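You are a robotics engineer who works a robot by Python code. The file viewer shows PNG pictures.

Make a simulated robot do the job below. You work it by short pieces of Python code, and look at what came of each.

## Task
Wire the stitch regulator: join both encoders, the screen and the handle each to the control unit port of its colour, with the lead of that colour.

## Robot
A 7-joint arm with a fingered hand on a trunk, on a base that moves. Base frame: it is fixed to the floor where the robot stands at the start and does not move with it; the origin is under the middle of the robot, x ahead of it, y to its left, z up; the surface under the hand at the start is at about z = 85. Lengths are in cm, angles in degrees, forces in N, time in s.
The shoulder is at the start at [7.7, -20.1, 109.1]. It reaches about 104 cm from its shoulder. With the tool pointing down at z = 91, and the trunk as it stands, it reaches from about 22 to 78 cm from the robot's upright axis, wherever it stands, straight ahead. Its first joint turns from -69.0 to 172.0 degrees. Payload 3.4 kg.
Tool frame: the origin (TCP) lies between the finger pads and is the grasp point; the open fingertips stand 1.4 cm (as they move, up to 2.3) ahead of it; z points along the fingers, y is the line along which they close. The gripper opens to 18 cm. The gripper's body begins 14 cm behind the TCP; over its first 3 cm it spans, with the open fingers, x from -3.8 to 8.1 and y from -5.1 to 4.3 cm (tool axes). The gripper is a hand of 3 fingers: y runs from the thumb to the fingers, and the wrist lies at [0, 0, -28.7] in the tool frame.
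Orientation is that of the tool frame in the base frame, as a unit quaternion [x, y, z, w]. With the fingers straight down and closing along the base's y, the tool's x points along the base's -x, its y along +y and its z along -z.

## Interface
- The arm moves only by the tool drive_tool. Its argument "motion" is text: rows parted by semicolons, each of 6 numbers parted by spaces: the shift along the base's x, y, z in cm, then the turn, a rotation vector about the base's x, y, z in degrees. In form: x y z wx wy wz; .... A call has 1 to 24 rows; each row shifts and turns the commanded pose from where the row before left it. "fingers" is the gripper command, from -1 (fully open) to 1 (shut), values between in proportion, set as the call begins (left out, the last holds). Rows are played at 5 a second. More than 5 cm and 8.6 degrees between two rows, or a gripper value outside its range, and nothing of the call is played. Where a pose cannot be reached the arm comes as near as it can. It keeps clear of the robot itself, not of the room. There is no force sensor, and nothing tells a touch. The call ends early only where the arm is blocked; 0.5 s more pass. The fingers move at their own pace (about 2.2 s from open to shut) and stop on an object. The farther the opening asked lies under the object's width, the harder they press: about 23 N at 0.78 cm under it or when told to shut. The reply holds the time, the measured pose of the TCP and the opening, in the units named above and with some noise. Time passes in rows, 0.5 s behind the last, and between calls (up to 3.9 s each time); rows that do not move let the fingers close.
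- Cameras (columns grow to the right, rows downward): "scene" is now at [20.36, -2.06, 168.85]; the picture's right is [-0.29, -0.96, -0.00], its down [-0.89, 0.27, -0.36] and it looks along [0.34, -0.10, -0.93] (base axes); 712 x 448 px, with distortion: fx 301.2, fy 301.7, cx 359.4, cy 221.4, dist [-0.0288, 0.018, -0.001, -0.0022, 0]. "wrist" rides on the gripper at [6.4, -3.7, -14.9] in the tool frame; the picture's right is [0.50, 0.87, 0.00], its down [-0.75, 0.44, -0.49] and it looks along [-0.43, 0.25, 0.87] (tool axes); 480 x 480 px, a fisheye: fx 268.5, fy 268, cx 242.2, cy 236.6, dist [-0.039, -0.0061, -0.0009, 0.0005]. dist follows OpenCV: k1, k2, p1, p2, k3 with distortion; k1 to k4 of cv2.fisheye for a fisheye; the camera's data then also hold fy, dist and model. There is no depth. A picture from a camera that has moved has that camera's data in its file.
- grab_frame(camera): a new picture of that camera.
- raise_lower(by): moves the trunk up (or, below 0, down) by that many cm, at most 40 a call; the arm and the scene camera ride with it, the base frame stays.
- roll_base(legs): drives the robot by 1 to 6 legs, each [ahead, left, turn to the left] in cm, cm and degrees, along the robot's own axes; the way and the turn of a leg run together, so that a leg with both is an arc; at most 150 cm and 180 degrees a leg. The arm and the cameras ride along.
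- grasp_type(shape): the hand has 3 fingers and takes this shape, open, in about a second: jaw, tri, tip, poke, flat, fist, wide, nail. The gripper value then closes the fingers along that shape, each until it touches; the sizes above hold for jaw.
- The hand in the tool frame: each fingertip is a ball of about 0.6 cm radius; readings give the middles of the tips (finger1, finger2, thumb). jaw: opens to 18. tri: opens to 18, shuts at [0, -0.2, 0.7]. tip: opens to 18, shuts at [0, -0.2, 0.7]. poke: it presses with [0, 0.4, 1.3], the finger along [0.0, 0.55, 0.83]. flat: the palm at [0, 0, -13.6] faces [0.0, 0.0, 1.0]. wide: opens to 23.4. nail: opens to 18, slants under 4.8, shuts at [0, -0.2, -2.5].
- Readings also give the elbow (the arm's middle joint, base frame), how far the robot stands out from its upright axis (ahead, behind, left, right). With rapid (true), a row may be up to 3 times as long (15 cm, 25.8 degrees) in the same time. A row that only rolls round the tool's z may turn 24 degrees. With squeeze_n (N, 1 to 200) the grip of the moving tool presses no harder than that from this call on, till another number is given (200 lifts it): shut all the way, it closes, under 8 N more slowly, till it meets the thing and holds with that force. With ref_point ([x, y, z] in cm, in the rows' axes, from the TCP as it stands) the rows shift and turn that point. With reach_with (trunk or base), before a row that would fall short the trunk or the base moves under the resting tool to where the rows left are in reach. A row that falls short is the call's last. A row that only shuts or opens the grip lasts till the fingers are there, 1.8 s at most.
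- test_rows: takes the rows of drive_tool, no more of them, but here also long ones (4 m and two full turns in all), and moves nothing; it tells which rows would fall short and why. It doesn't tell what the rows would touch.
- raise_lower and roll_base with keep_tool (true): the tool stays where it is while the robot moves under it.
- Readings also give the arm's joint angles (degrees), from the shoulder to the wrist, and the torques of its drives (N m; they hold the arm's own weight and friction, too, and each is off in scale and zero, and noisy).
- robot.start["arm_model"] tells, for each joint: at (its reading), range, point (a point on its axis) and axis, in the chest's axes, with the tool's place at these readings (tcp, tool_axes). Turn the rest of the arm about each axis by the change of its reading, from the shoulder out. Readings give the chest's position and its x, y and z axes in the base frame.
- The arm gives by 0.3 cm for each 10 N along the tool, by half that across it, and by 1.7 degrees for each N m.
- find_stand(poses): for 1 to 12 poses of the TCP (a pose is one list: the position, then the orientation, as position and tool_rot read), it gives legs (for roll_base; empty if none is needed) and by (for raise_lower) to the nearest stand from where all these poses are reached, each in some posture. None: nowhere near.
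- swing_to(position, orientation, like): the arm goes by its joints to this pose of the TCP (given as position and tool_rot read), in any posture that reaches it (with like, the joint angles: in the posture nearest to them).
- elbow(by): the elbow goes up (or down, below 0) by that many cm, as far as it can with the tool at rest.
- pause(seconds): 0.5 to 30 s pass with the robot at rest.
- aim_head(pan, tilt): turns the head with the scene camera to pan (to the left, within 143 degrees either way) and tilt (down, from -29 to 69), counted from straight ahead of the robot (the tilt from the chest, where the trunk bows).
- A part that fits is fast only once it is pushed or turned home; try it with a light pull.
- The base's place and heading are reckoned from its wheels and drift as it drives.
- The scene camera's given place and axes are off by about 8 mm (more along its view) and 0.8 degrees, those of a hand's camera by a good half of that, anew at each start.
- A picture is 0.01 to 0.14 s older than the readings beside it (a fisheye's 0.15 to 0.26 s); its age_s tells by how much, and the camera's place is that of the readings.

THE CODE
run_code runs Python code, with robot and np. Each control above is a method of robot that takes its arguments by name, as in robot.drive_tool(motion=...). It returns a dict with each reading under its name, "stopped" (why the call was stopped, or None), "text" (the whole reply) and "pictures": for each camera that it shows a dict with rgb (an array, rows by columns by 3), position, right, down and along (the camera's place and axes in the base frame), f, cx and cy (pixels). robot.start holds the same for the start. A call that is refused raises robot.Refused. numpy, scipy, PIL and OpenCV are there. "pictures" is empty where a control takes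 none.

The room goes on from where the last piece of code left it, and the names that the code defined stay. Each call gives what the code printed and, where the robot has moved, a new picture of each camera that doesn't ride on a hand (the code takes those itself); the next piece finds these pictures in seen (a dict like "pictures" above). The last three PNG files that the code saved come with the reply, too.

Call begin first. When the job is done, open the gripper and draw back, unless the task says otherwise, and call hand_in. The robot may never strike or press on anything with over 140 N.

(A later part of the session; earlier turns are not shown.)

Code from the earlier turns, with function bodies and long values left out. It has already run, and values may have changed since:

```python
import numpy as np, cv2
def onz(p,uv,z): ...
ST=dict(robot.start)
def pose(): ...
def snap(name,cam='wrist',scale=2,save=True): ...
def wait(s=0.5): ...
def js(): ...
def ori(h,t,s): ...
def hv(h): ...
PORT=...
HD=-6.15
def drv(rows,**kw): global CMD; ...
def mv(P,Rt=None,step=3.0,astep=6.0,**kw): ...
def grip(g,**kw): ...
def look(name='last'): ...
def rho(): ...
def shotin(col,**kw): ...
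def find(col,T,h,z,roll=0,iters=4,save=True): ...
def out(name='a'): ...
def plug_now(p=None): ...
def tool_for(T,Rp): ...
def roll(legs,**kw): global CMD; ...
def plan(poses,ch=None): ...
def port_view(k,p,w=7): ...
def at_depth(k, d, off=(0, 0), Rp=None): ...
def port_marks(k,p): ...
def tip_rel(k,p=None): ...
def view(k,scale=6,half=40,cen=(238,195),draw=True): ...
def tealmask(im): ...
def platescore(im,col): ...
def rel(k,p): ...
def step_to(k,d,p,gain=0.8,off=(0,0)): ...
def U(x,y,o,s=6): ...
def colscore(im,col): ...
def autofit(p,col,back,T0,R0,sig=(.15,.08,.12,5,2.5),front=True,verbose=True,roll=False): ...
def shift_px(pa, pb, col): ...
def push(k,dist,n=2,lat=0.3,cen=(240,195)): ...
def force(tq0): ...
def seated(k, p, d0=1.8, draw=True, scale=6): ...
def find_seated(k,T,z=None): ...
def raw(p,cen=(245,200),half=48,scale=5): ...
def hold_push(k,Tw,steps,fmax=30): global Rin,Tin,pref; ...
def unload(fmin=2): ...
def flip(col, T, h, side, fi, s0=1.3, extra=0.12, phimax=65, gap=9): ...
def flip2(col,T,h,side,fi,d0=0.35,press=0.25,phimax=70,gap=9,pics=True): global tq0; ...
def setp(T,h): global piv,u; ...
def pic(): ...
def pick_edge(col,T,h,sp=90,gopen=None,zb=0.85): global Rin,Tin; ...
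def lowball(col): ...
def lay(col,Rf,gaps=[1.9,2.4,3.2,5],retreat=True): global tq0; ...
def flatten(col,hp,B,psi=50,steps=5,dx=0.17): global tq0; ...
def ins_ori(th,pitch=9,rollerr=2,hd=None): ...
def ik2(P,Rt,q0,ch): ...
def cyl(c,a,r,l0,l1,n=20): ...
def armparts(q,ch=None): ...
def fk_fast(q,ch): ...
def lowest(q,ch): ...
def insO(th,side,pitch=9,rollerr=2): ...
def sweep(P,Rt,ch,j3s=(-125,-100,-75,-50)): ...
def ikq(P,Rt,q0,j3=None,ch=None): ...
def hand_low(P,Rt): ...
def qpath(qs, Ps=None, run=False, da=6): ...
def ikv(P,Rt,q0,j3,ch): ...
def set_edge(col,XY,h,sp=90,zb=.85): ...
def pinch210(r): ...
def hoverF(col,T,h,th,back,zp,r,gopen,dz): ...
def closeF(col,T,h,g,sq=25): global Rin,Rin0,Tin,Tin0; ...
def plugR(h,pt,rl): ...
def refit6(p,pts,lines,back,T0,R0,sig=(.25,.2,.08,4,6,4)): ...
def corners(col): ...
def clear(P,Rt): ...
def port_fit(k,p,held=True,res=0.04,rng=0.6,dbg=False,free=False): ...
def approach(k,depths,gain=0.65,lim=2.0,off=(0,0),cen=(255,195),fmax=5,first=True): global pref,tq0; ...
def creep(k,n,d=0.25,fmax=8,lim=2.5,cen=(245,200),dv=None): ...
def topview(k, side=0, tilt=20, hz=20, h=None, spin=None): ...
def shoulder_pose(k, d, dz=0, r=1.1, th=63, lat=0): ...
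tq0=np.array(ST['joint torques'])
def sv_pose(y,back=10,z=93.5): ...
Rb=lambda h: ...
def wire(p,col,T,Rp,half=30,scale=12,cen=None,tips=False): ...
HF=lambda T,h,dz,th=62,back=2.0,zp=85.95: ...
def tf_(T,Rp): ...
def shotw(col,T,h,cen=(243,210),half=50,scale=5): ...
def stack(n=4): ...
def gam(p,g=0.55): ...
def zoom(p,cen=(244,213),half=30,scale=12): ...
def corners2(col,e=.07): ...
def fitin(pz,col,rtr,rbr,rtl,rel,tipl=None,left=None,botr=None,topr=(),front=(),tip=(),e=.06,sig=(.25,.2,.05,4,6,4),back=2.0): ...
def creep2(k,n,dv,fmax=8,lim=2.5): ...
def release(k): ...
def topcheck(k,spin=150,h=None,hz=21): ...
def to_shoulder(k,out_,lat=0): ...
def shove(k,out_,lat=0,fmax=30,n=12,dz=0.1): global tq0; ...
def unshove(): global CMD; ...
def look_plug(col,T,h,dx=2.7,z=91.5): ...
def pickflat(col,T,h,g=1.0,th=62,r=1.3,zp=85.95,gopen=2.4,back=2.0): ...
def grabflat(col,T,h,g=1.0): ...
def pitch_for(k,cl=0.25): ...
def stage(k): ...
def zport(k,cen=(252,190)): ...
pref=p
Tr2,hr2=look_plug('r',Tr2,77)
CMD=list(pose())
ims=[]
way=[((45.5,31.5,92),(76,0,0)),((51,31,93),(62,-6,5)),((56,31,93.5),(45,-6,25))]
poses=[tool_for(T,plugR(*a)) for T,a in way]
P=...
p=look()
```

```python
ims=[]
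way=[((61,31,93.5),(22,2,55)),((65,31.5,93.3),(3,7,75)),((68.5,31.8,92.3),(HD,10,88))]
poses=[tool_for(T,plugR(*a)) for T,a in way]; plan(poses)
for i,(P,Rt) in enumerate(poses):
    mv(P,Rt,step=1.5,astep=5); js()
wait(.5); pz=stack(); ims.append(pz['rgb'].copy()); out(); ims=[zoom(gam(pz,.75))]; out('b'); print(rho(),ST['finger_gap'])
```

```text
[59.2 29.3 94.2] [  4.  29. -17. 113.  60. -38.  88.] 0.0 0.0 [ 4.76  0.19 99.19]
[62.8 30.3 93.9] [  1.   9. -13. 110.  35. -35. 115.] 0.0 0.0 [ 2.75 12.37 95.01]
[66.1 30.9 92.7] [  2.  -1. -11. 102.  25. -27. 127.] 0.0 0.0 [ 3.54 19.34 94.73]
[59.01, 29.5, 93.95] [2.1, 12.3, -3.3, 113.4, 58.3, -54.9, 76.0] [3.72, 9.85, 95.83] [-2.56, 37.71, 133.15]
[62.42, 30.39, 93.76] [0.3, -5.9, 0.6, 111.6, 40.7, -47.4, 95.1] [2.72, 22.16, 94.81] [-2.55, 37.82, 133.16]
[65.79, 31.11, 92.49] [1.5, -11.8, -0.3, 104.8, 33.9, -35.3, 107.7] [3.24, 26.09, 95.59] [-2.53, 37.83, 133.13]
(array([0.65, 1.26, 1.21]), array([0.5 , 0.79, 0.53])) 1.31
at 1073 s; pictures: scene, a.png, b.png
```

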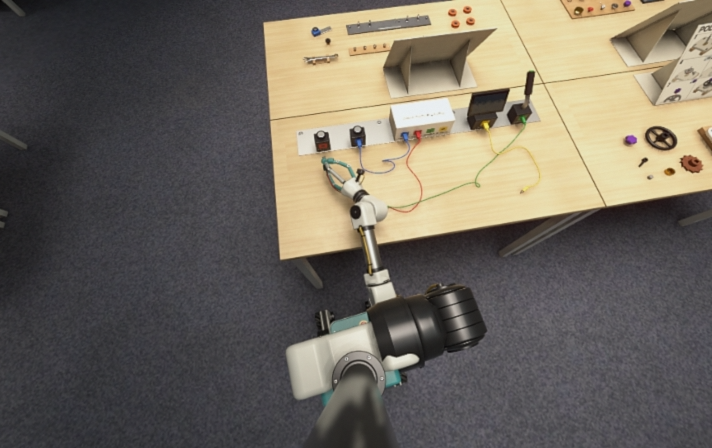

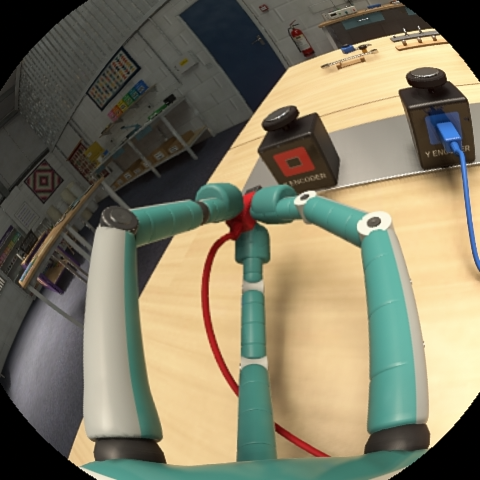

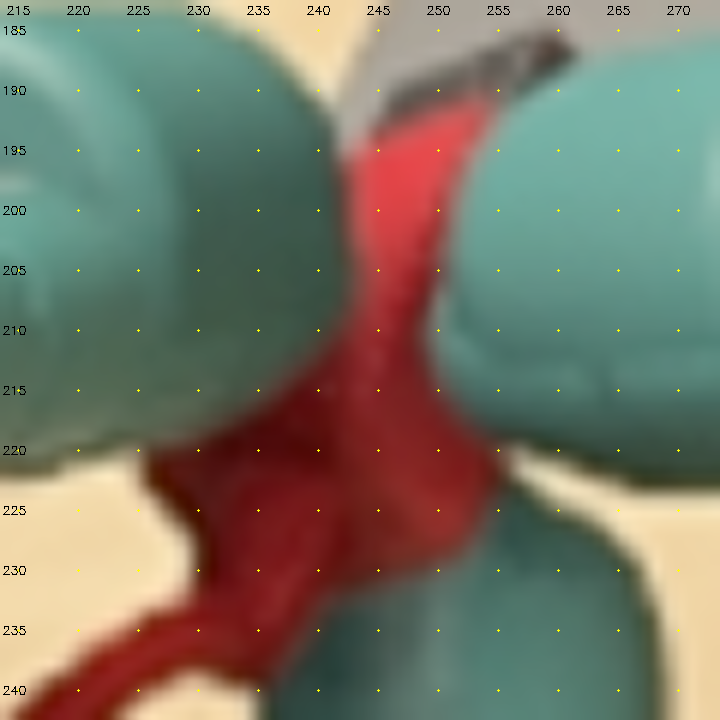

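```python
ims=[]
Tin,Rin=fitin(pz,'r',(243.3,216),(251.5,229),(225,220.7),(233,236.5),(246.8,189.7),(229.3,226.5),(255.3,221.5),[(248.5,203),(252.5,194)],[(243,195),(253,191.2)],[(257.5,185.3)],e=.08)
out('b'); ims=[]
k='rE'; PORT[k]=np.array([76.75,30.92,89.4])
pt=pitch_for(k); print('pitch',pt); RI=plugR(HD,pt,90)
stage(k); out()
```

```text
refit dx,dy,dz,pitchdown,yaw,roll [ 0.08 -0.24 -0.03 -4.12  4.14 -0.98] res [-1.14 -0.73  0.76 -0.93 -0.38  0.95 -0.37 -1.1  -0.9  -1.03 -0.79  0.44 -0.6  -1.6  -0.94 -0.97  1.34]
tip in tool [0.75 0.19 3.74] axis [0.39 0.14 0.91]
pitch 4.5
[68.78, 30.93, 90.62] [4.4, -12.3, -0.7, 96.4, 34.5, -25.4, 107.9] [5.14, 26.29, 95.79] [-2.51, 37.84, 133.13]
wrist low 3.9433587486077215
tip depth,left,up [-4.05 -0.02  0.88] cmd-meas [0.19 0.06 0.3 ] gap 1.31 tq [11.37, -4.38, -1.99, 9.45, -0.23, 0.51, -0.16]
rE onplane [76.74 30.83 89.43] onz [76.8  30.85 89.4 ] size [3.51 2.91] 0.97
(array([76.74, 30.83, 89.42]), np.float64(0.004759568201802719), np.float64(0.8584125994074536))
tip depth,left,up [-3.06  0.14  0.11] cmd-meas [0.18 0.04 0.28] gap 1.31 tq [12.44, -4.45, -2.14, 9.16, -0.18, 0.6, -0.17]
rE onplane [76.75 30.9  89.36] onz [76.66 30.86 89.4 ] size [3.55 2.93] 0.96
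(array([76.75, 30.88, 89.36]), np.float64(0.01644626364238104), np.float64(0.8651956962420084))
(array([0.  , 0.25]), 0.9966344833374023)
at 1077 s; pictures: scene, b.png, dbg.png, a.png
```

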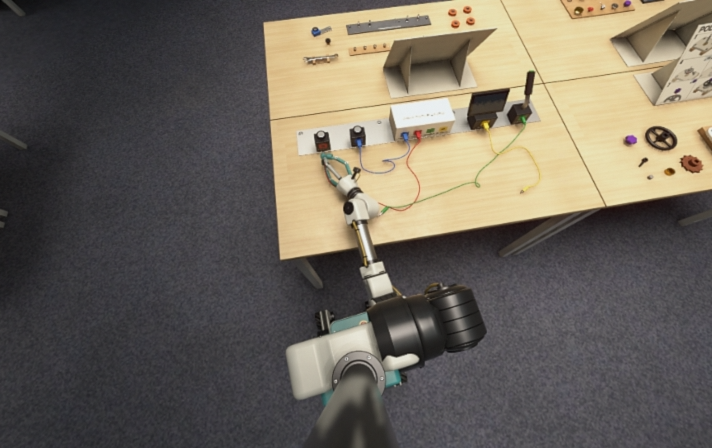

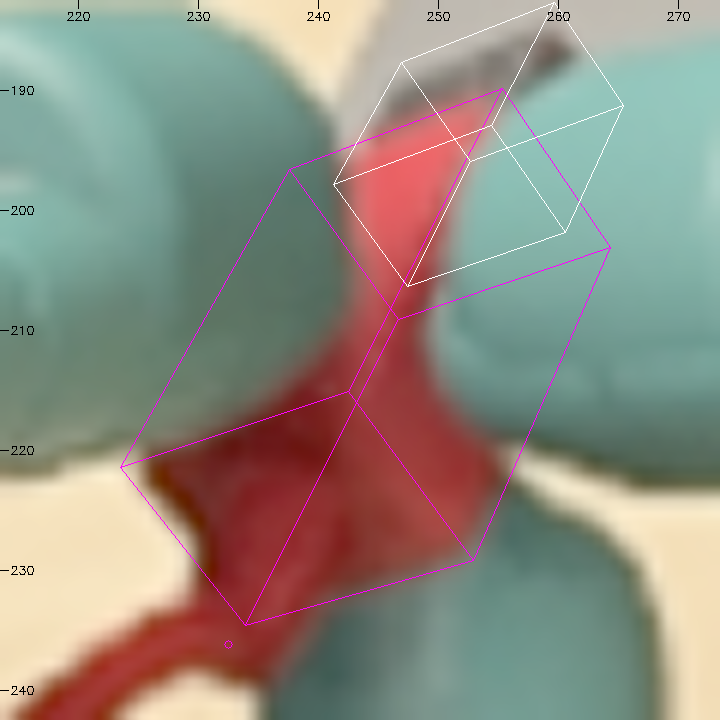

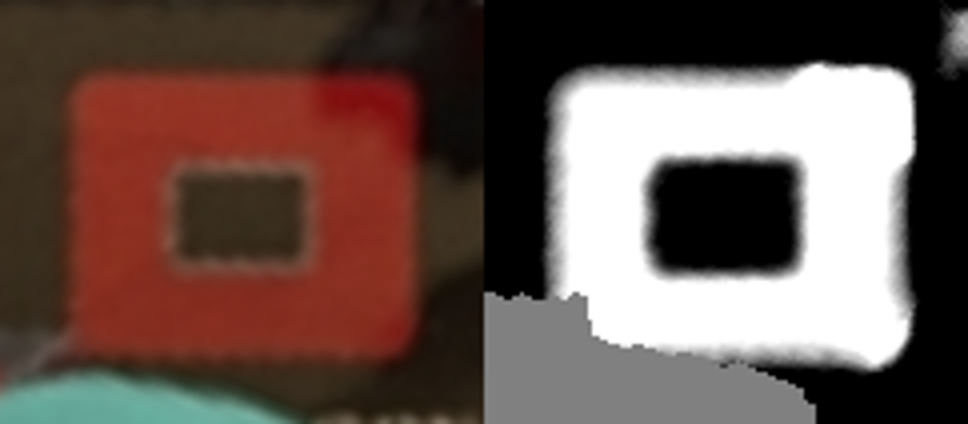

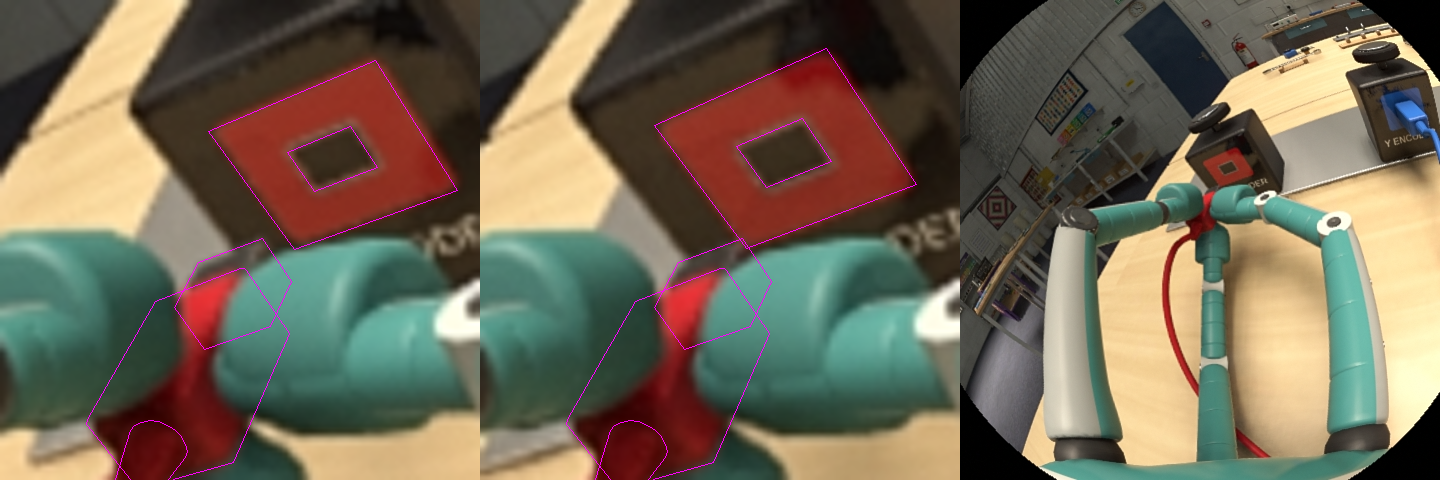

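```python
ims=[]
PORT[k]=np.array([76.72,30.88,89.39])
def approach_pose(k,depths,off=(0,0),gain=.6):
    global pref,tq0
    p=look(); pref=p
    for i,d in enumerate(depths):
        e=tip_rel(k,p); dv=hv(HD)*(d-e[0])-hv(HD+90)*(e[1]-off[0])*gain-np.array([0,0,(e[2]-off[1])*gain])
        n=int(max(1,np.ceil(np.linalg.norm(dv)/0.25))); drv([np.r_[dv/n,0,0,0]]*n)
        p=view(k,cen=(250,195),half=48,scale=5); sp,v=shift_px(pref,p,k[0])
        if i==0: tq0=np.array(ST['joint torques'])
        F=force(tq0); print('  rel',rel(k,p),'shift',sp,round(v,2),'F',F)
        if np.linalg.norm(sp)>2 or F[0]>5 or abs(F[2])>5: print('stop'); break
approach_pose(k,[-2,-1.2,-.6,-.15],off=(-.06,0)); out(); ims=[]; q=zport(k); out('b')
```

```text
tip depth,left,up [-2.03  0.02  0.05] cmd-meas [0.21 0.05 0.28] gap 1.31 tq [12.23, -4.34, -1.63, 9.58, -0.31, 0.51, -0.18]
  rel [-2.03  0.13  0.11] shift [ 0.   -0.25] 0.99 F [0. 0. 0.]
tip depth,left,up [-1.03  0.06 -0.04] cmd-meas [ 0.03 -0.01  0.34] gap 1.31 tq [12.61, -4.09, -1.93, 9.09, -0.29, 0.55, -0.16]
  rel [-1.03  0.25 -0.05] shift [0. 0.] 1.0 F [ 2.46  0.76 -0.89]
tip depth,left,up [-0.61 -0.06 -0.03] cmd-meas [0.05 0.02 0.35] gap 1.31 tq [13.31, -3.86, -2.32, 9.67, -0.29, 0.56, -0.13]
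  rel [-0.61  0.21 -0.13] shift [0. 0.] 0.99 F [ 2.37  0.96 -0.05]
tip depth,left,up [-0.31 -0.04  0.05] cmd-meas [ 0.21 -0.01  0.29] gap 1.31 tq [13.75, -3.53, -1.93, 9.22, -0.24, 0.53, -0.13]
  rel [-0.31  0.11  0.02] shift [0. 0.] 1.0 F [ 5.04  1.22 -1.1 ]
stop
tip [-0.32 -0.04  0.05] F [ 3.39  0.52 -0.66]
at 1085 s; pictures: scene, a.png, b.png
```

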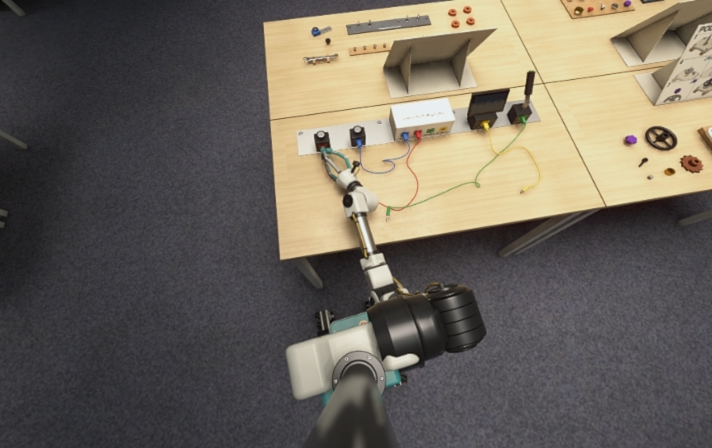

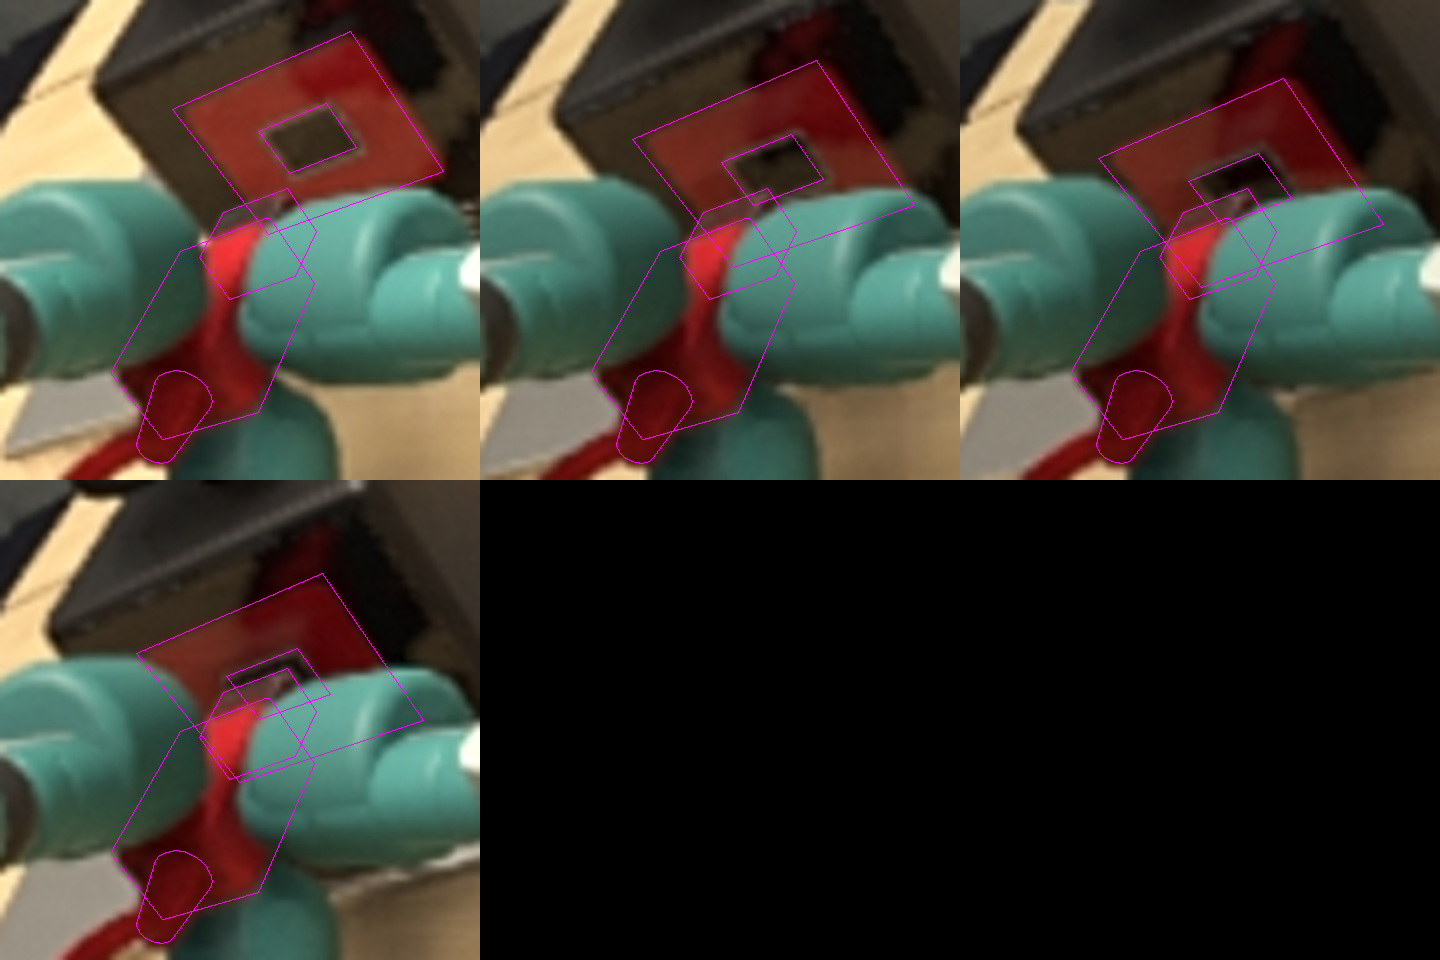

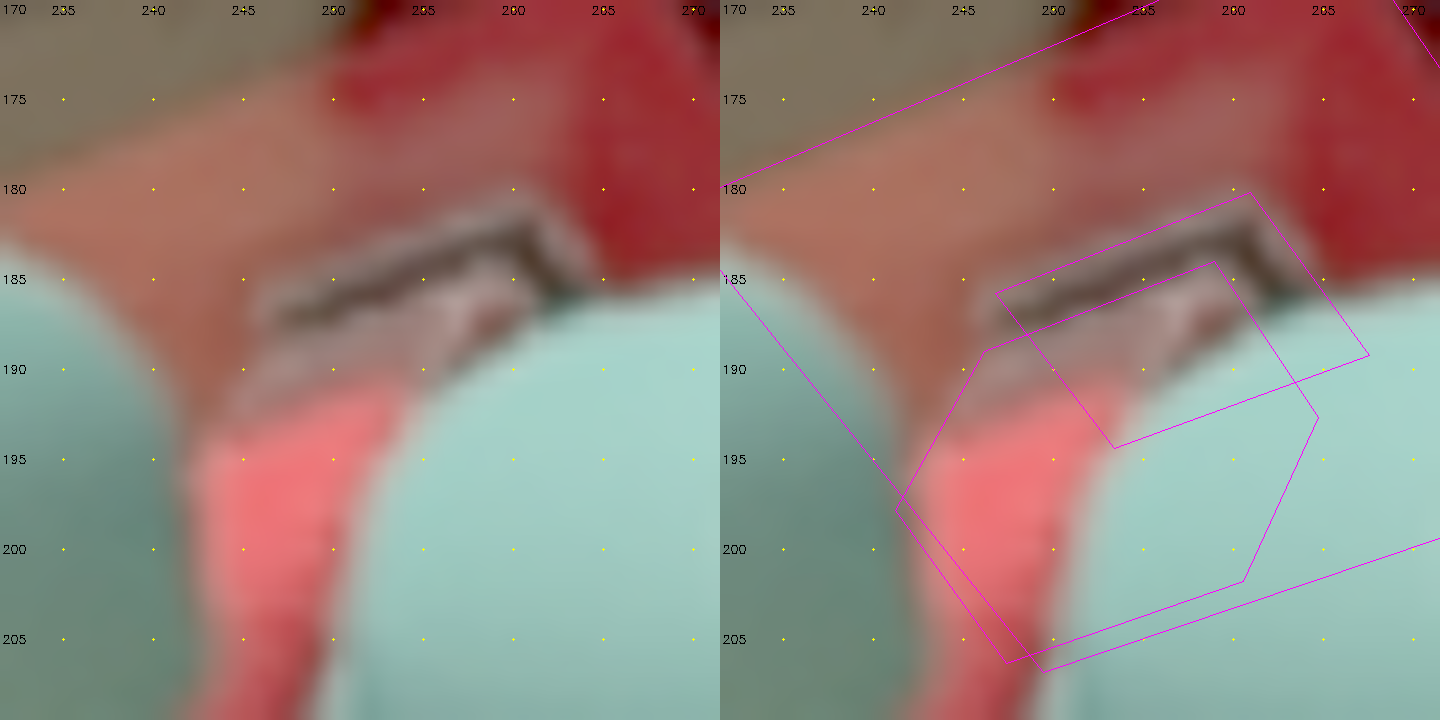

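```python
ims=[]
tq0=np.array(ST['joint torques'])
p=creep2(k,4,hv(HD)*.2-hv(HD+90)*.015,fmax=4.5,lim=2.2); out(); ims=[]; q=zport(k); out('b')
```

```text
tip [-0.1  -0.07  0.02] F [ 0.91  0.42 -0.38] slip [0.25 0.  ] 1.0 gap 1.31
tip [ 0.15 -0.05  0.17] F [1.88 0.7  0.67] slip [-0.25  0.  ] 0.99 gap 1.29
tip [ 0.14 -0.06  0.07] F [ 5.83  1.22 -0.96] slip [-0.75  0.75] 0.99 gap 1.2
stop
tip [ 0.16 -0.07  0.06] F [ 5.19  0.87 -0.76]
at 1090 s; pictures: scene, a.png, b.png
```

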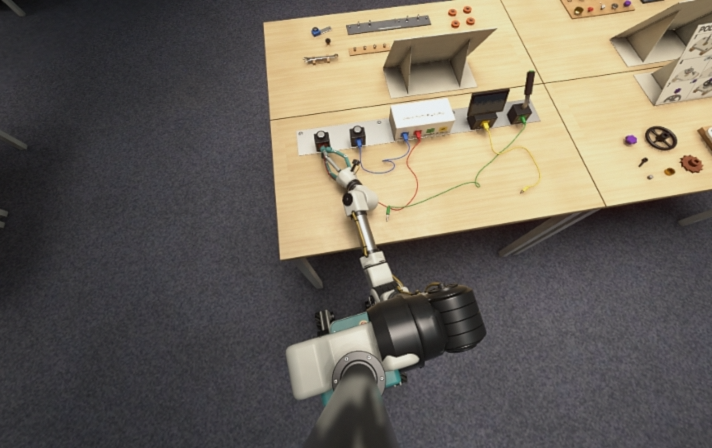

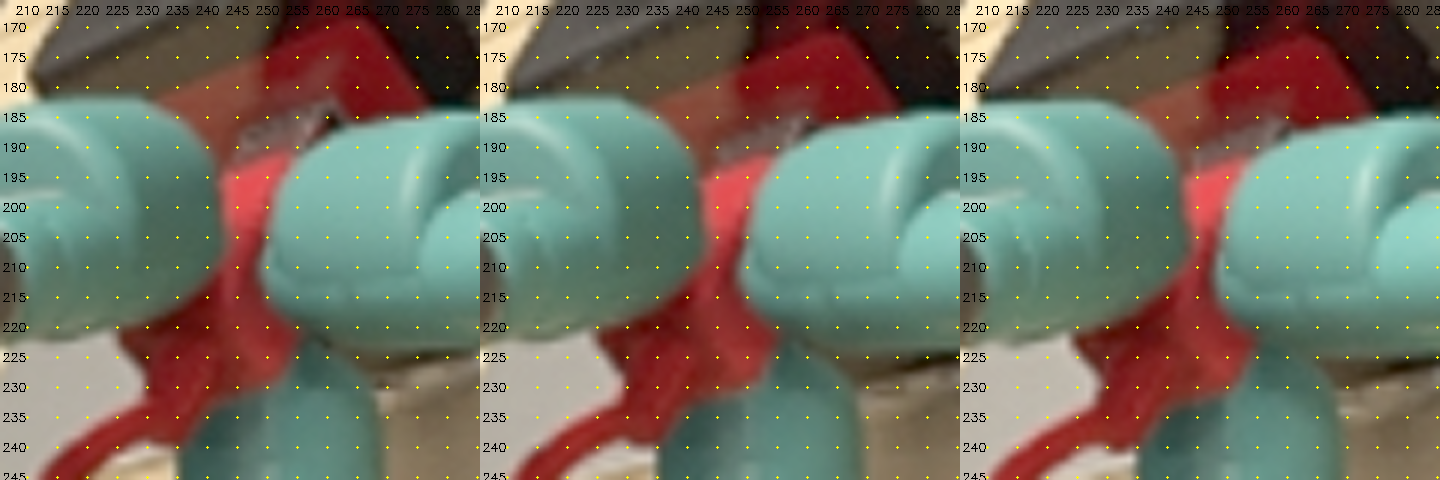

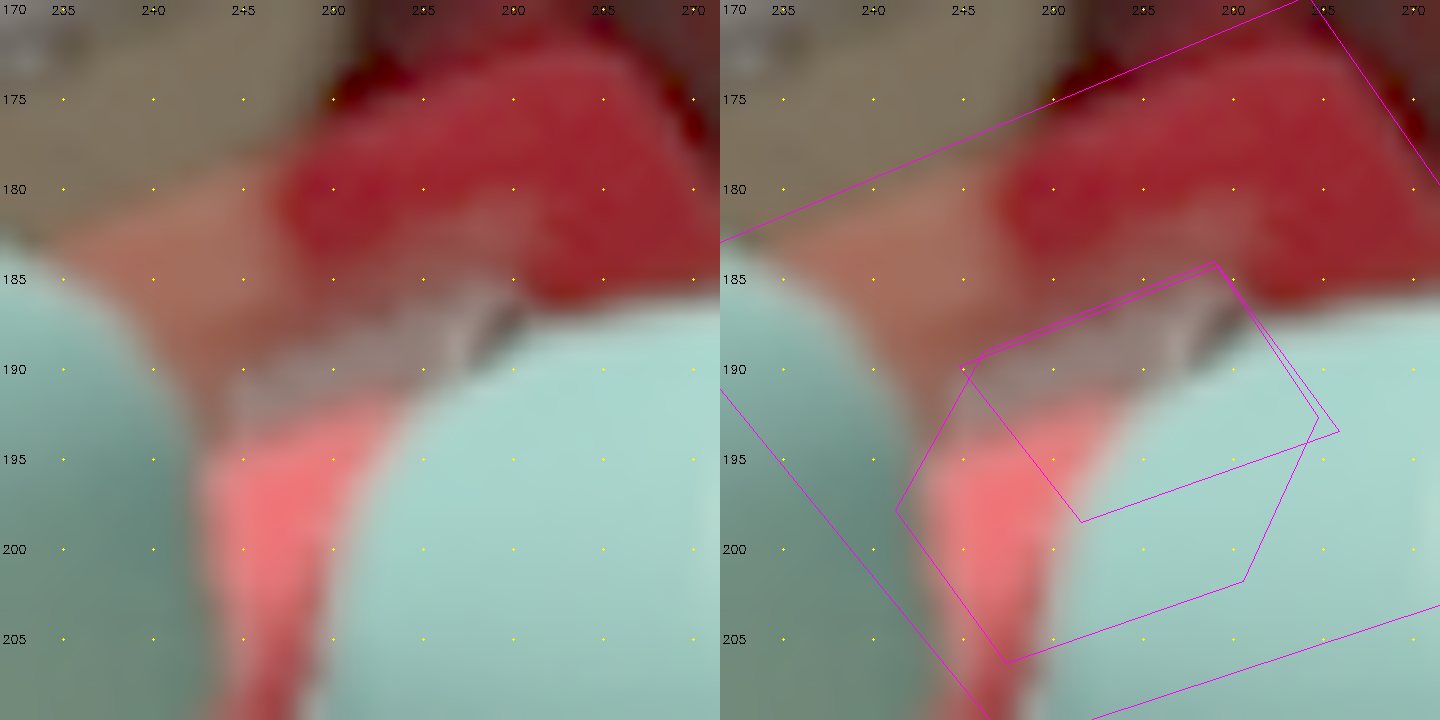

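```python
ims=[]
print(grip(0.65,squeeze_n=25)); wait(.5)
p=look(); ims.append(zoom(gam(p,.65),cen=(246,206),half=40,scale=6)); print(force(tq0),shift_px(pref,p,k[0])); pref=p
p=creep2(k,8,hv(HD)*.18+np.array([0,0,-.03]),fmax=17,lim=4); print(ST['fingertips']); out()
```

```text
(1.25, [[0.3, 0.31, 0.46], [-0.86, 0.67, 0.71], [0.03, -1.01, 0.51]])
[ 5.9   2.7  -1.33] (array([-0.25,  2.25]), 0.978796660900116)
tip [ 0.41 -0.12  0.06] F [ 9.01  3.18 -1.89] slip [0.25 0.75] 0.99 gap 1.25
tip [ 0.61 -0.2   0.13] F [ 5.23  2.61 -0.65] slip [0.25 0.75] 0.99 gap 1.25
tip [ 0.74 -0.1  -0.15] F [ 7.83  3.03 -1.88] slip [0.25 0.75] 0.99 gap 1.25
tip [ 0.57 -0.14  0.06] F [11.33  2.98 -1.75] slip [0.25 1.25] 0.98 gap 1.24
tip [ 0.89 -0.18 -0.05] F [12.24  3.22 -2.52] slip [0.25 1.5 ] 0.96 gap 1.24
tip [ 0.93 -0.12 -0.04] F [16.19  4.25 -3.43] slip [0.  1.5] 0.94 gap 1.24
tip [ 1.29 -0.23 -0.14] F [12.64  3.85 -2.38] slip [0.  1.5] 0.96 gap 1.25
tip [ 1.35 -0.12 -0.06] F [14.26  4.53 -1.94] slip [0.  1.5] 0.96 gap 1.25
[[0.27, 0.32, 0.36], [-0.93, 0.71, 0.69], [-0.02, -1.03, 0.7]]
at 1100 s; pictures: scene, a.png
```

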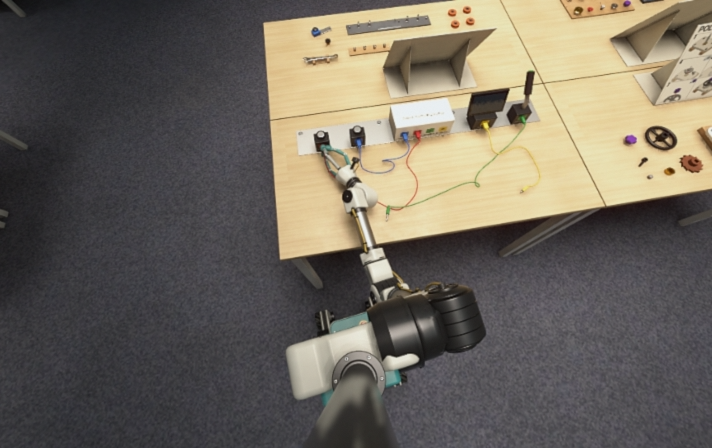

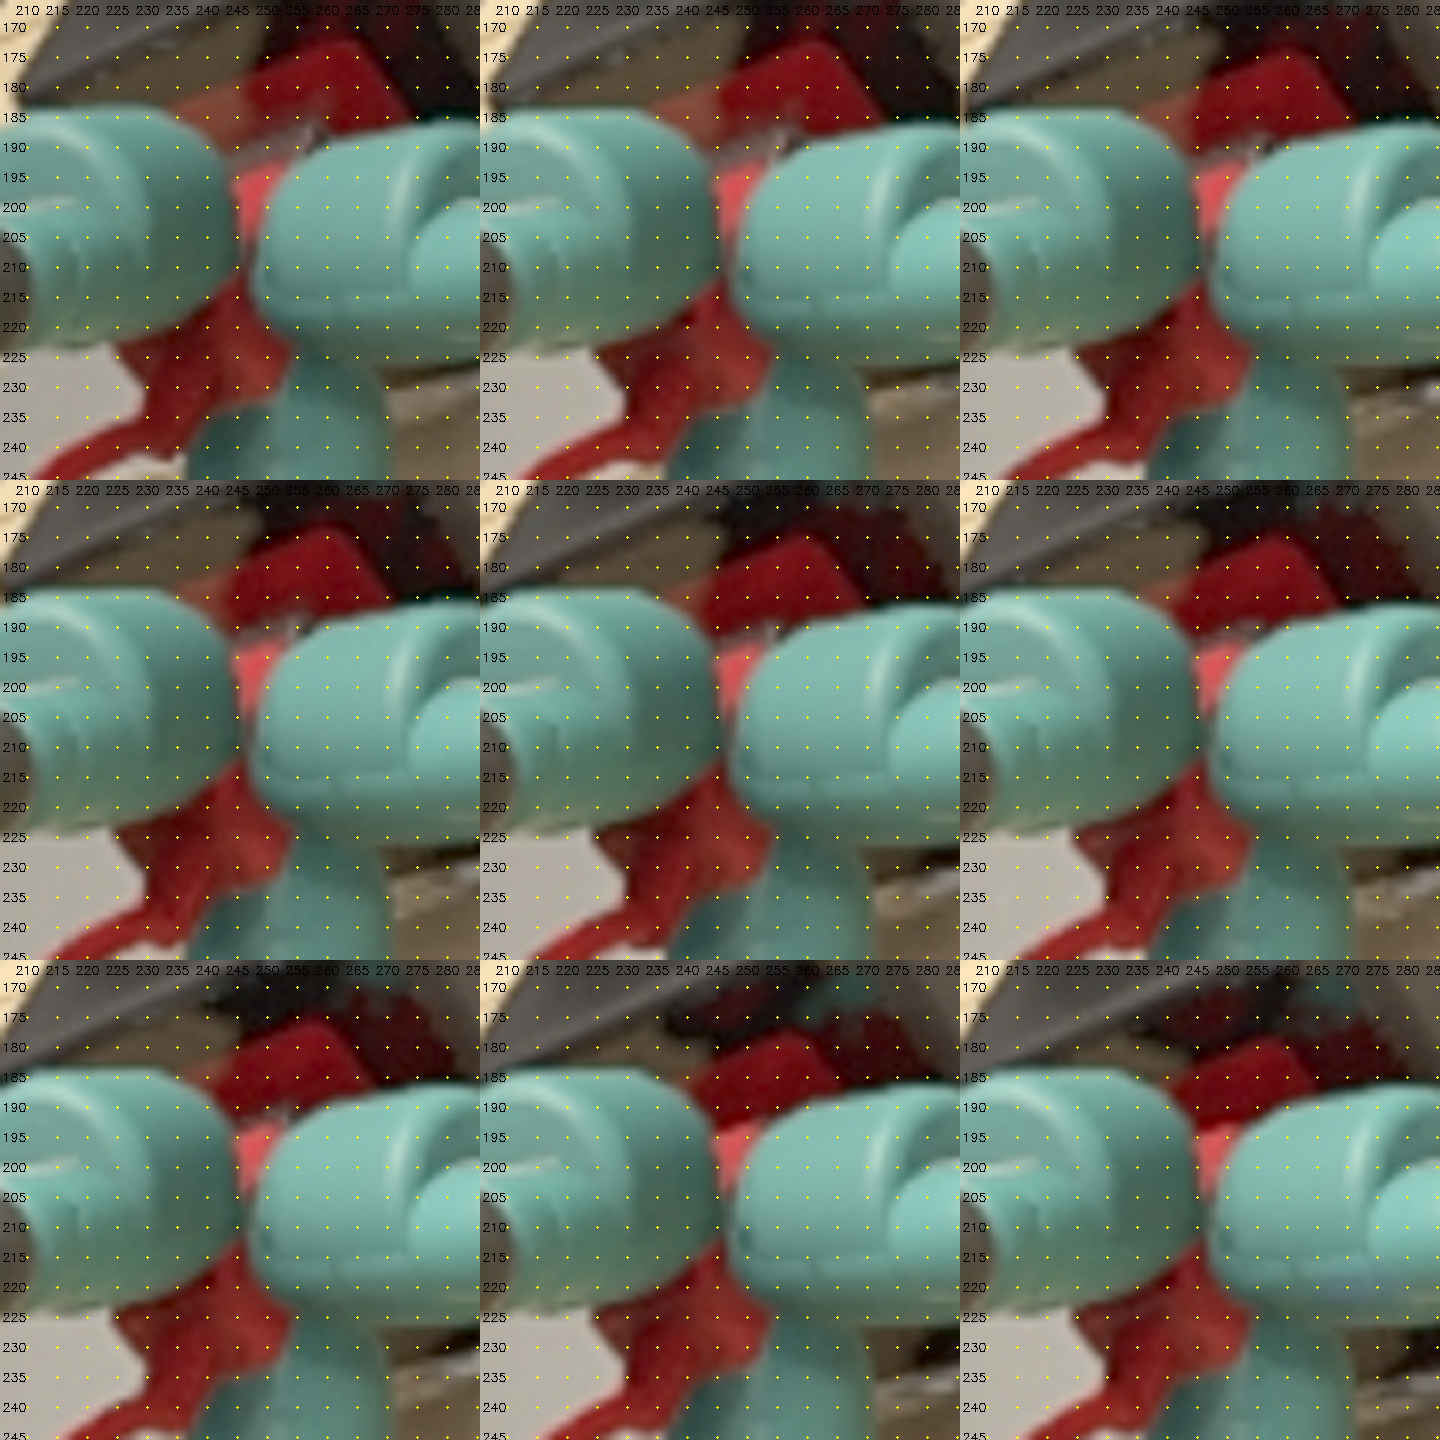

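```python
ims=[]
p=creep2(k,4,hv(HD)*.18+np.array([0,0,-.01]),fmax=22,lim=4.5); print(ST['fingertips'])
ims=ims[-1:]; release(k); ims=ims[:3]
mv(CMD[0]-hv(HD)*1.0-hv(HD+90)*1.5+np.array([0,0,.5]),step=1); mv(CMD[0]+[0,0,3],step=1.5)
p=topcheck(k); out()
```

```text
tip [ 1.44 -0.16 -0.03] F [18.64  5.82 -2.22] slip [0.   1.75] 0.94 gap 1.24
tip [ 1.52 -0.18 -0.06] F [23.03  6.19 -3.24] slip [-1.  3.] 0.91 gap 1.33
stop
[[0.18, 0.19, 0.37], [-0.93, 0.8, 0.67], [0.02, -0.96, 0.53]]
 F [23.03  6.19 -3.24]
 F [ 8.86  4.28 -1.15]
 F [ 4.46  3.5  -0.34]
 F [ 0.97  2.7  -1.06]
[71.97, 30.6, 93.98] [50.1, -8.9, -15.2, 62.8, 3.7, -98.4, 129.6] [30.13, 24.92, 111.16] [-2.16, 37.93, 133.08]
at 1118 s; pictures: scene, a.png
```

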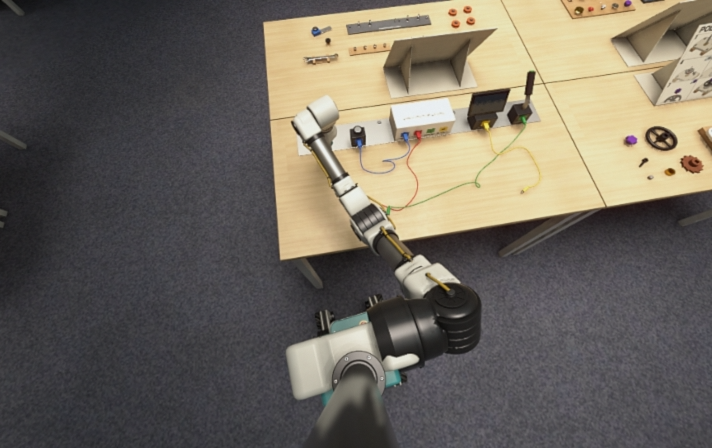

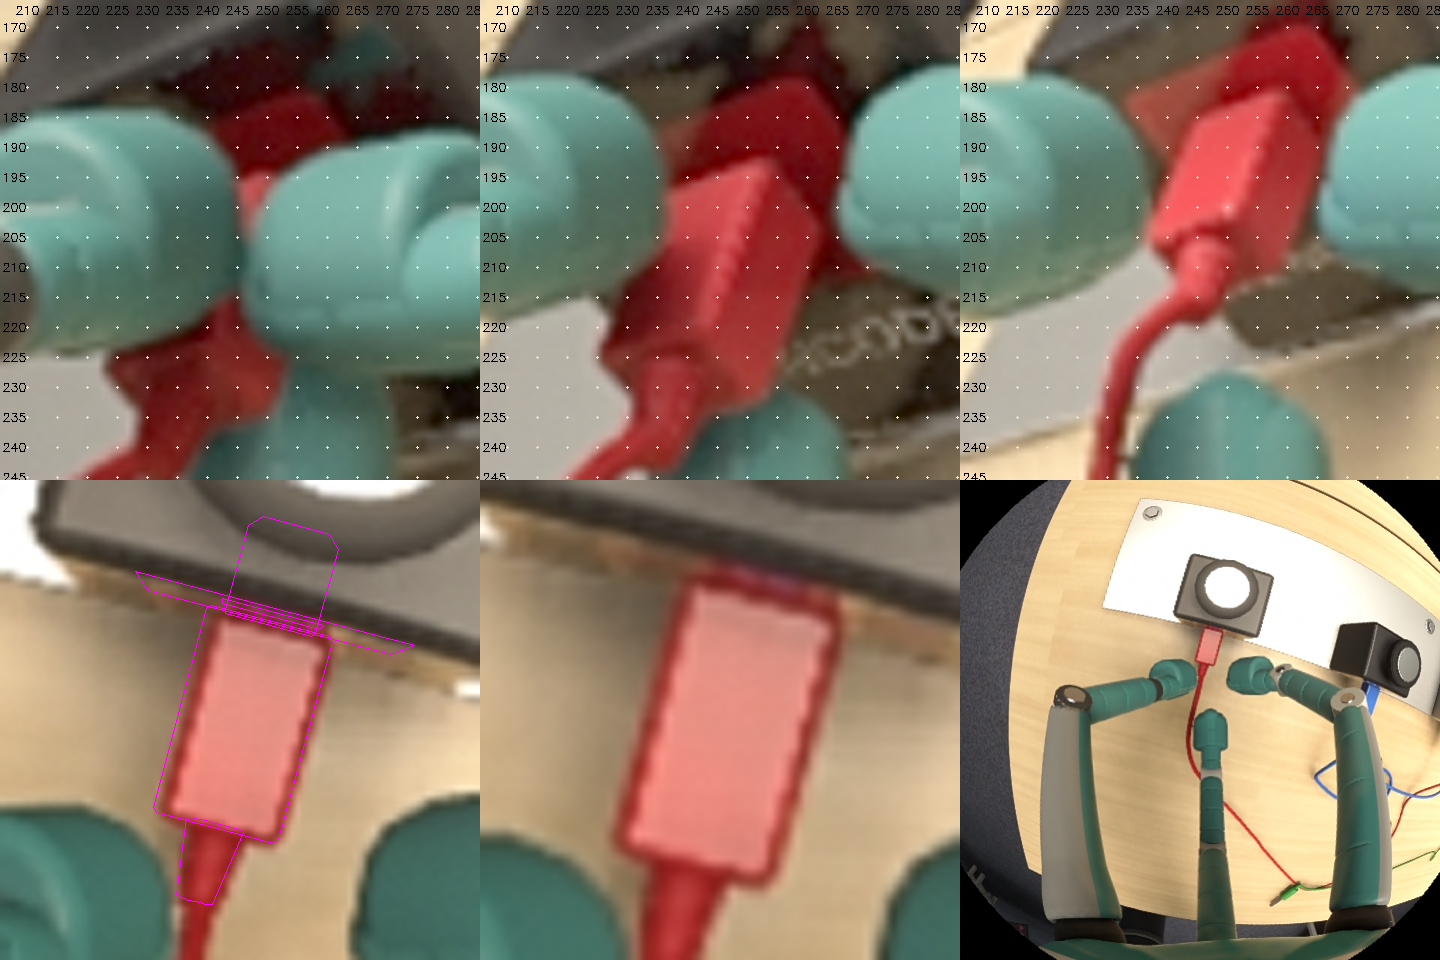

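```python
ims=[]
sc=snap('s',cam='scene',save=False); print('yellow B',onz(sc,np.array([[522.,192.],[530,186]]),85.8),'green',onz(sc,np.array([[389.,212.]]),85.7))
mv(CMD[0]+[-4,0,6],step=3); mv(np.array([50,28,102.]),ori(45,35,170),step=3); js()
roll([[-5,-72,0]]); wait(1.5); CMD=list(pose()); js()
p=look(); ims.append(cv2.resize(p['rgb'],(960,960),interpolation=cv2.INTER_CUBIC)); out()
```

```text
yellow B [[ 34.38 -41.47  85.8 ]
 [ 35.9  -45.89  85.8 ]] green [[41.2 12.5 85.7]]
[49.93, 28.06, 101.84] [19.1, 16.7, -15.8, 133.7, 38.2, -107.8, 96.2] [14.21, 7.76, 99.31] [-2.53, 37.55, 133.18]
[-7.72, -32.05, -0.2]
[44.89, -42.9, 101.75] [19.1, 16.7, -15.6, 133.6, 38.4, -107.9, 96.1] [9.25, -62.75, 99.05] [-7.3, -32.81, 133.19]
[45.08, -42.59, 101.89] [19.2, 16.6, -15.7, 133.6, 38.3, -107.9, 96.2] [9.29, -62.51, 99.16] [-7.21, -32.56, 133.21]
at 1128 s; pictures: scene, a.png
```

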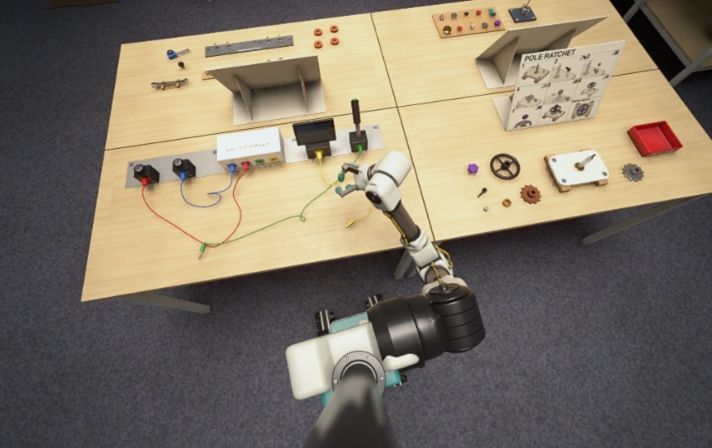

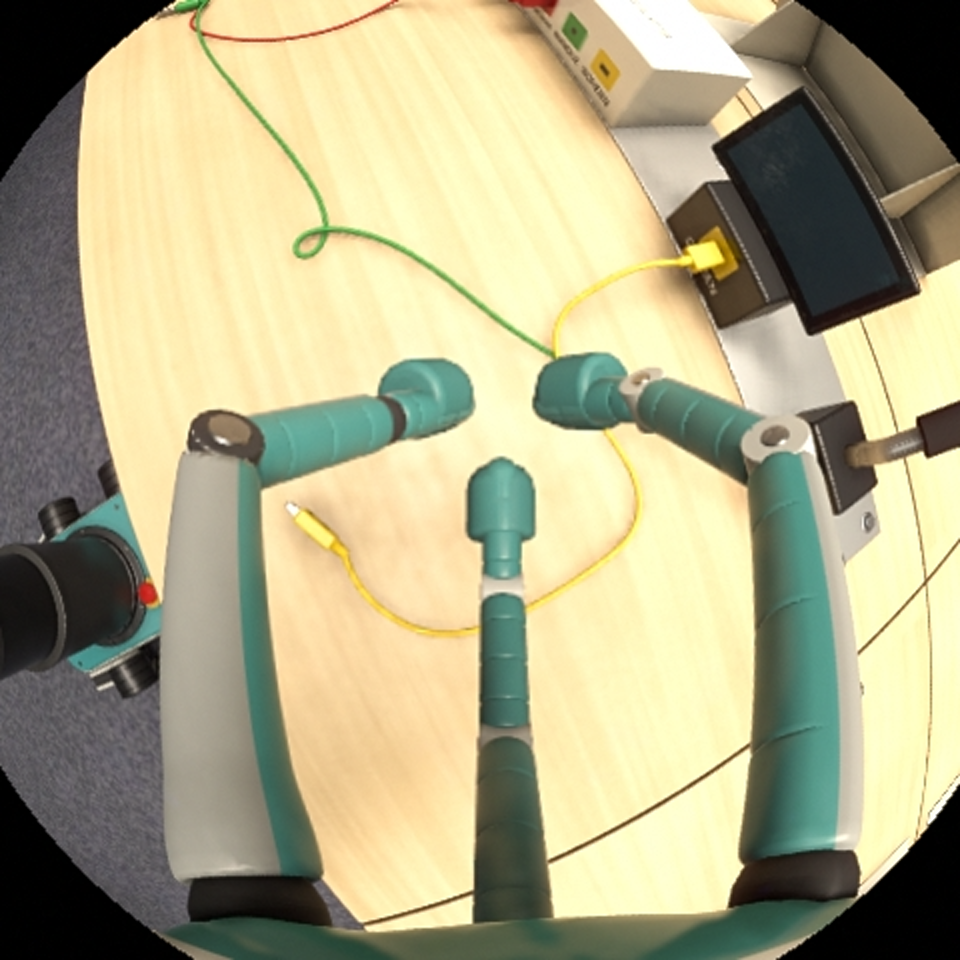

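```python
ims=[]
a,b=onz(p,np.array([[149.,257.],[165,271]]),85.87); h0=np.degrees(np.arctan2(*(a-b)[[1,0]])); print(a,b,h0)
Ty,hy=find('y',a,h0,85.87,roll=90)
P=Ty+hv(hy-90)*2.7+hv(hy); P[2]=91.5
plan([(P,ori(hy-25,42,172)),hoverF('y',Ty,hy,65,2.1,86.0,1.15,2.2,4),hoverF('y',Ty,hy,65,2.1,86.0,1.15,2.2,0)]); out()
```

```text
[ 36.25 -40.85  85.87] [ 37.18 -43.21  85.87] 111.59765258215533
find [ 36.24 -40.82  85.87] 109.9 19.2
[ 38.4 -39.   91.5] [ 26.  50. -42. 122.  79. -66.  62.] 0.0 0.0 [  7.67 -80.68 110.51]
[ 37.1 -43.2  90.8] [ 35.  47. -45.  89. 121. -83. -28.] 0.0 0.0 [ 12.07 -79.09 111.63]
[ 37.1 -43.2  86.8] [ 34.  44. -46.  83. 119. -83. -33.] 0.0 0.0 [ 12.38 -77.67 110.23]
at 1129 s; pictures: scene, a.png
```

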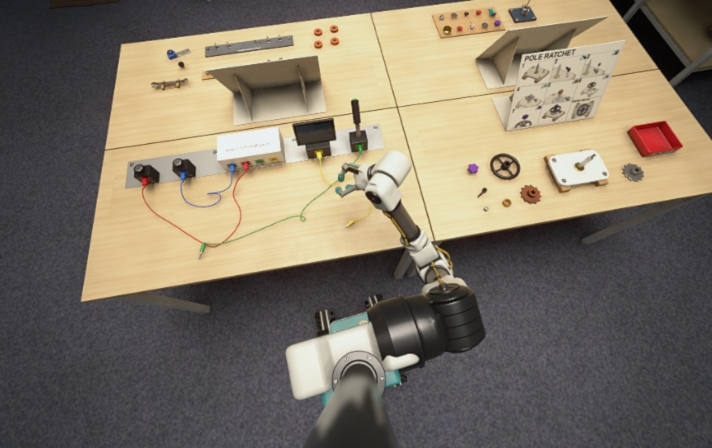

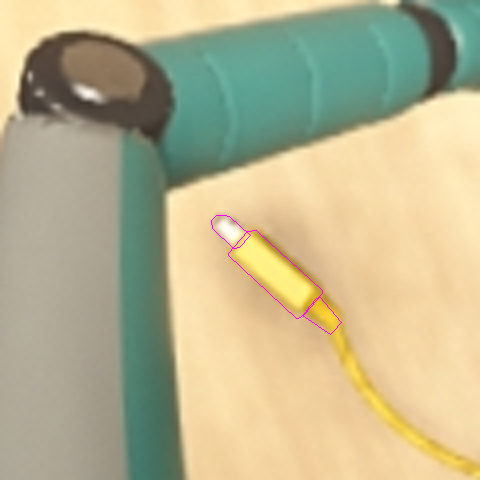

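```python
ims=[]
Ty,hy=look_plug('y',Ty,hy); ims.pop()
pickflat('y',Ty,hy,th=65,r=1.15,zp=86.0,gopen=2.2,back=2.1); js(); print(lowest(ST['joint angles'],None)); out()
```

```text
[38.34, -39.09, 91.4] [11.6, 28.9, -17.0, 122.7, 67.6, -90.8, 55.1] [3.72, -69.92, 100.35] [-7.38, -32.66, 133.28]
find [ 36.48 -40.75  85.87] 112.0 6.8
[ 37.4 -43.1  86.8] [ 38.  43. -49.  80. 120. -84. -34.] 0.0 0.0 [ 13.75 -77.02 110.75]
[37.52, -43.05, 91.29] [24.4, 33.0, -19.2, 89.7, 104.5, -100.4, -21.4] [10.76, -72.04, 104.5] [-7.21, -32.67, 133.22]
(array([0.11, 0.14, 0.12]), array([-0.06,  0.26,  0.11]))
[ 0.22  0.9  -1.27] [[ 36.86 -41.83  87.96]
 [ 38.62 -42.39  85.67]
 [ 35.88 -43.5   85.63]]
[37.2, -42.87, 86.99] [23.6, 31.2, -20.7, 84.2, 101.6, -99.6, -27.2] [10.48, -71.18, 103.44] [-7.19, -32.65, 133.22]
9.072568034172818
at 1139 s; pictures: scene, a.png
```

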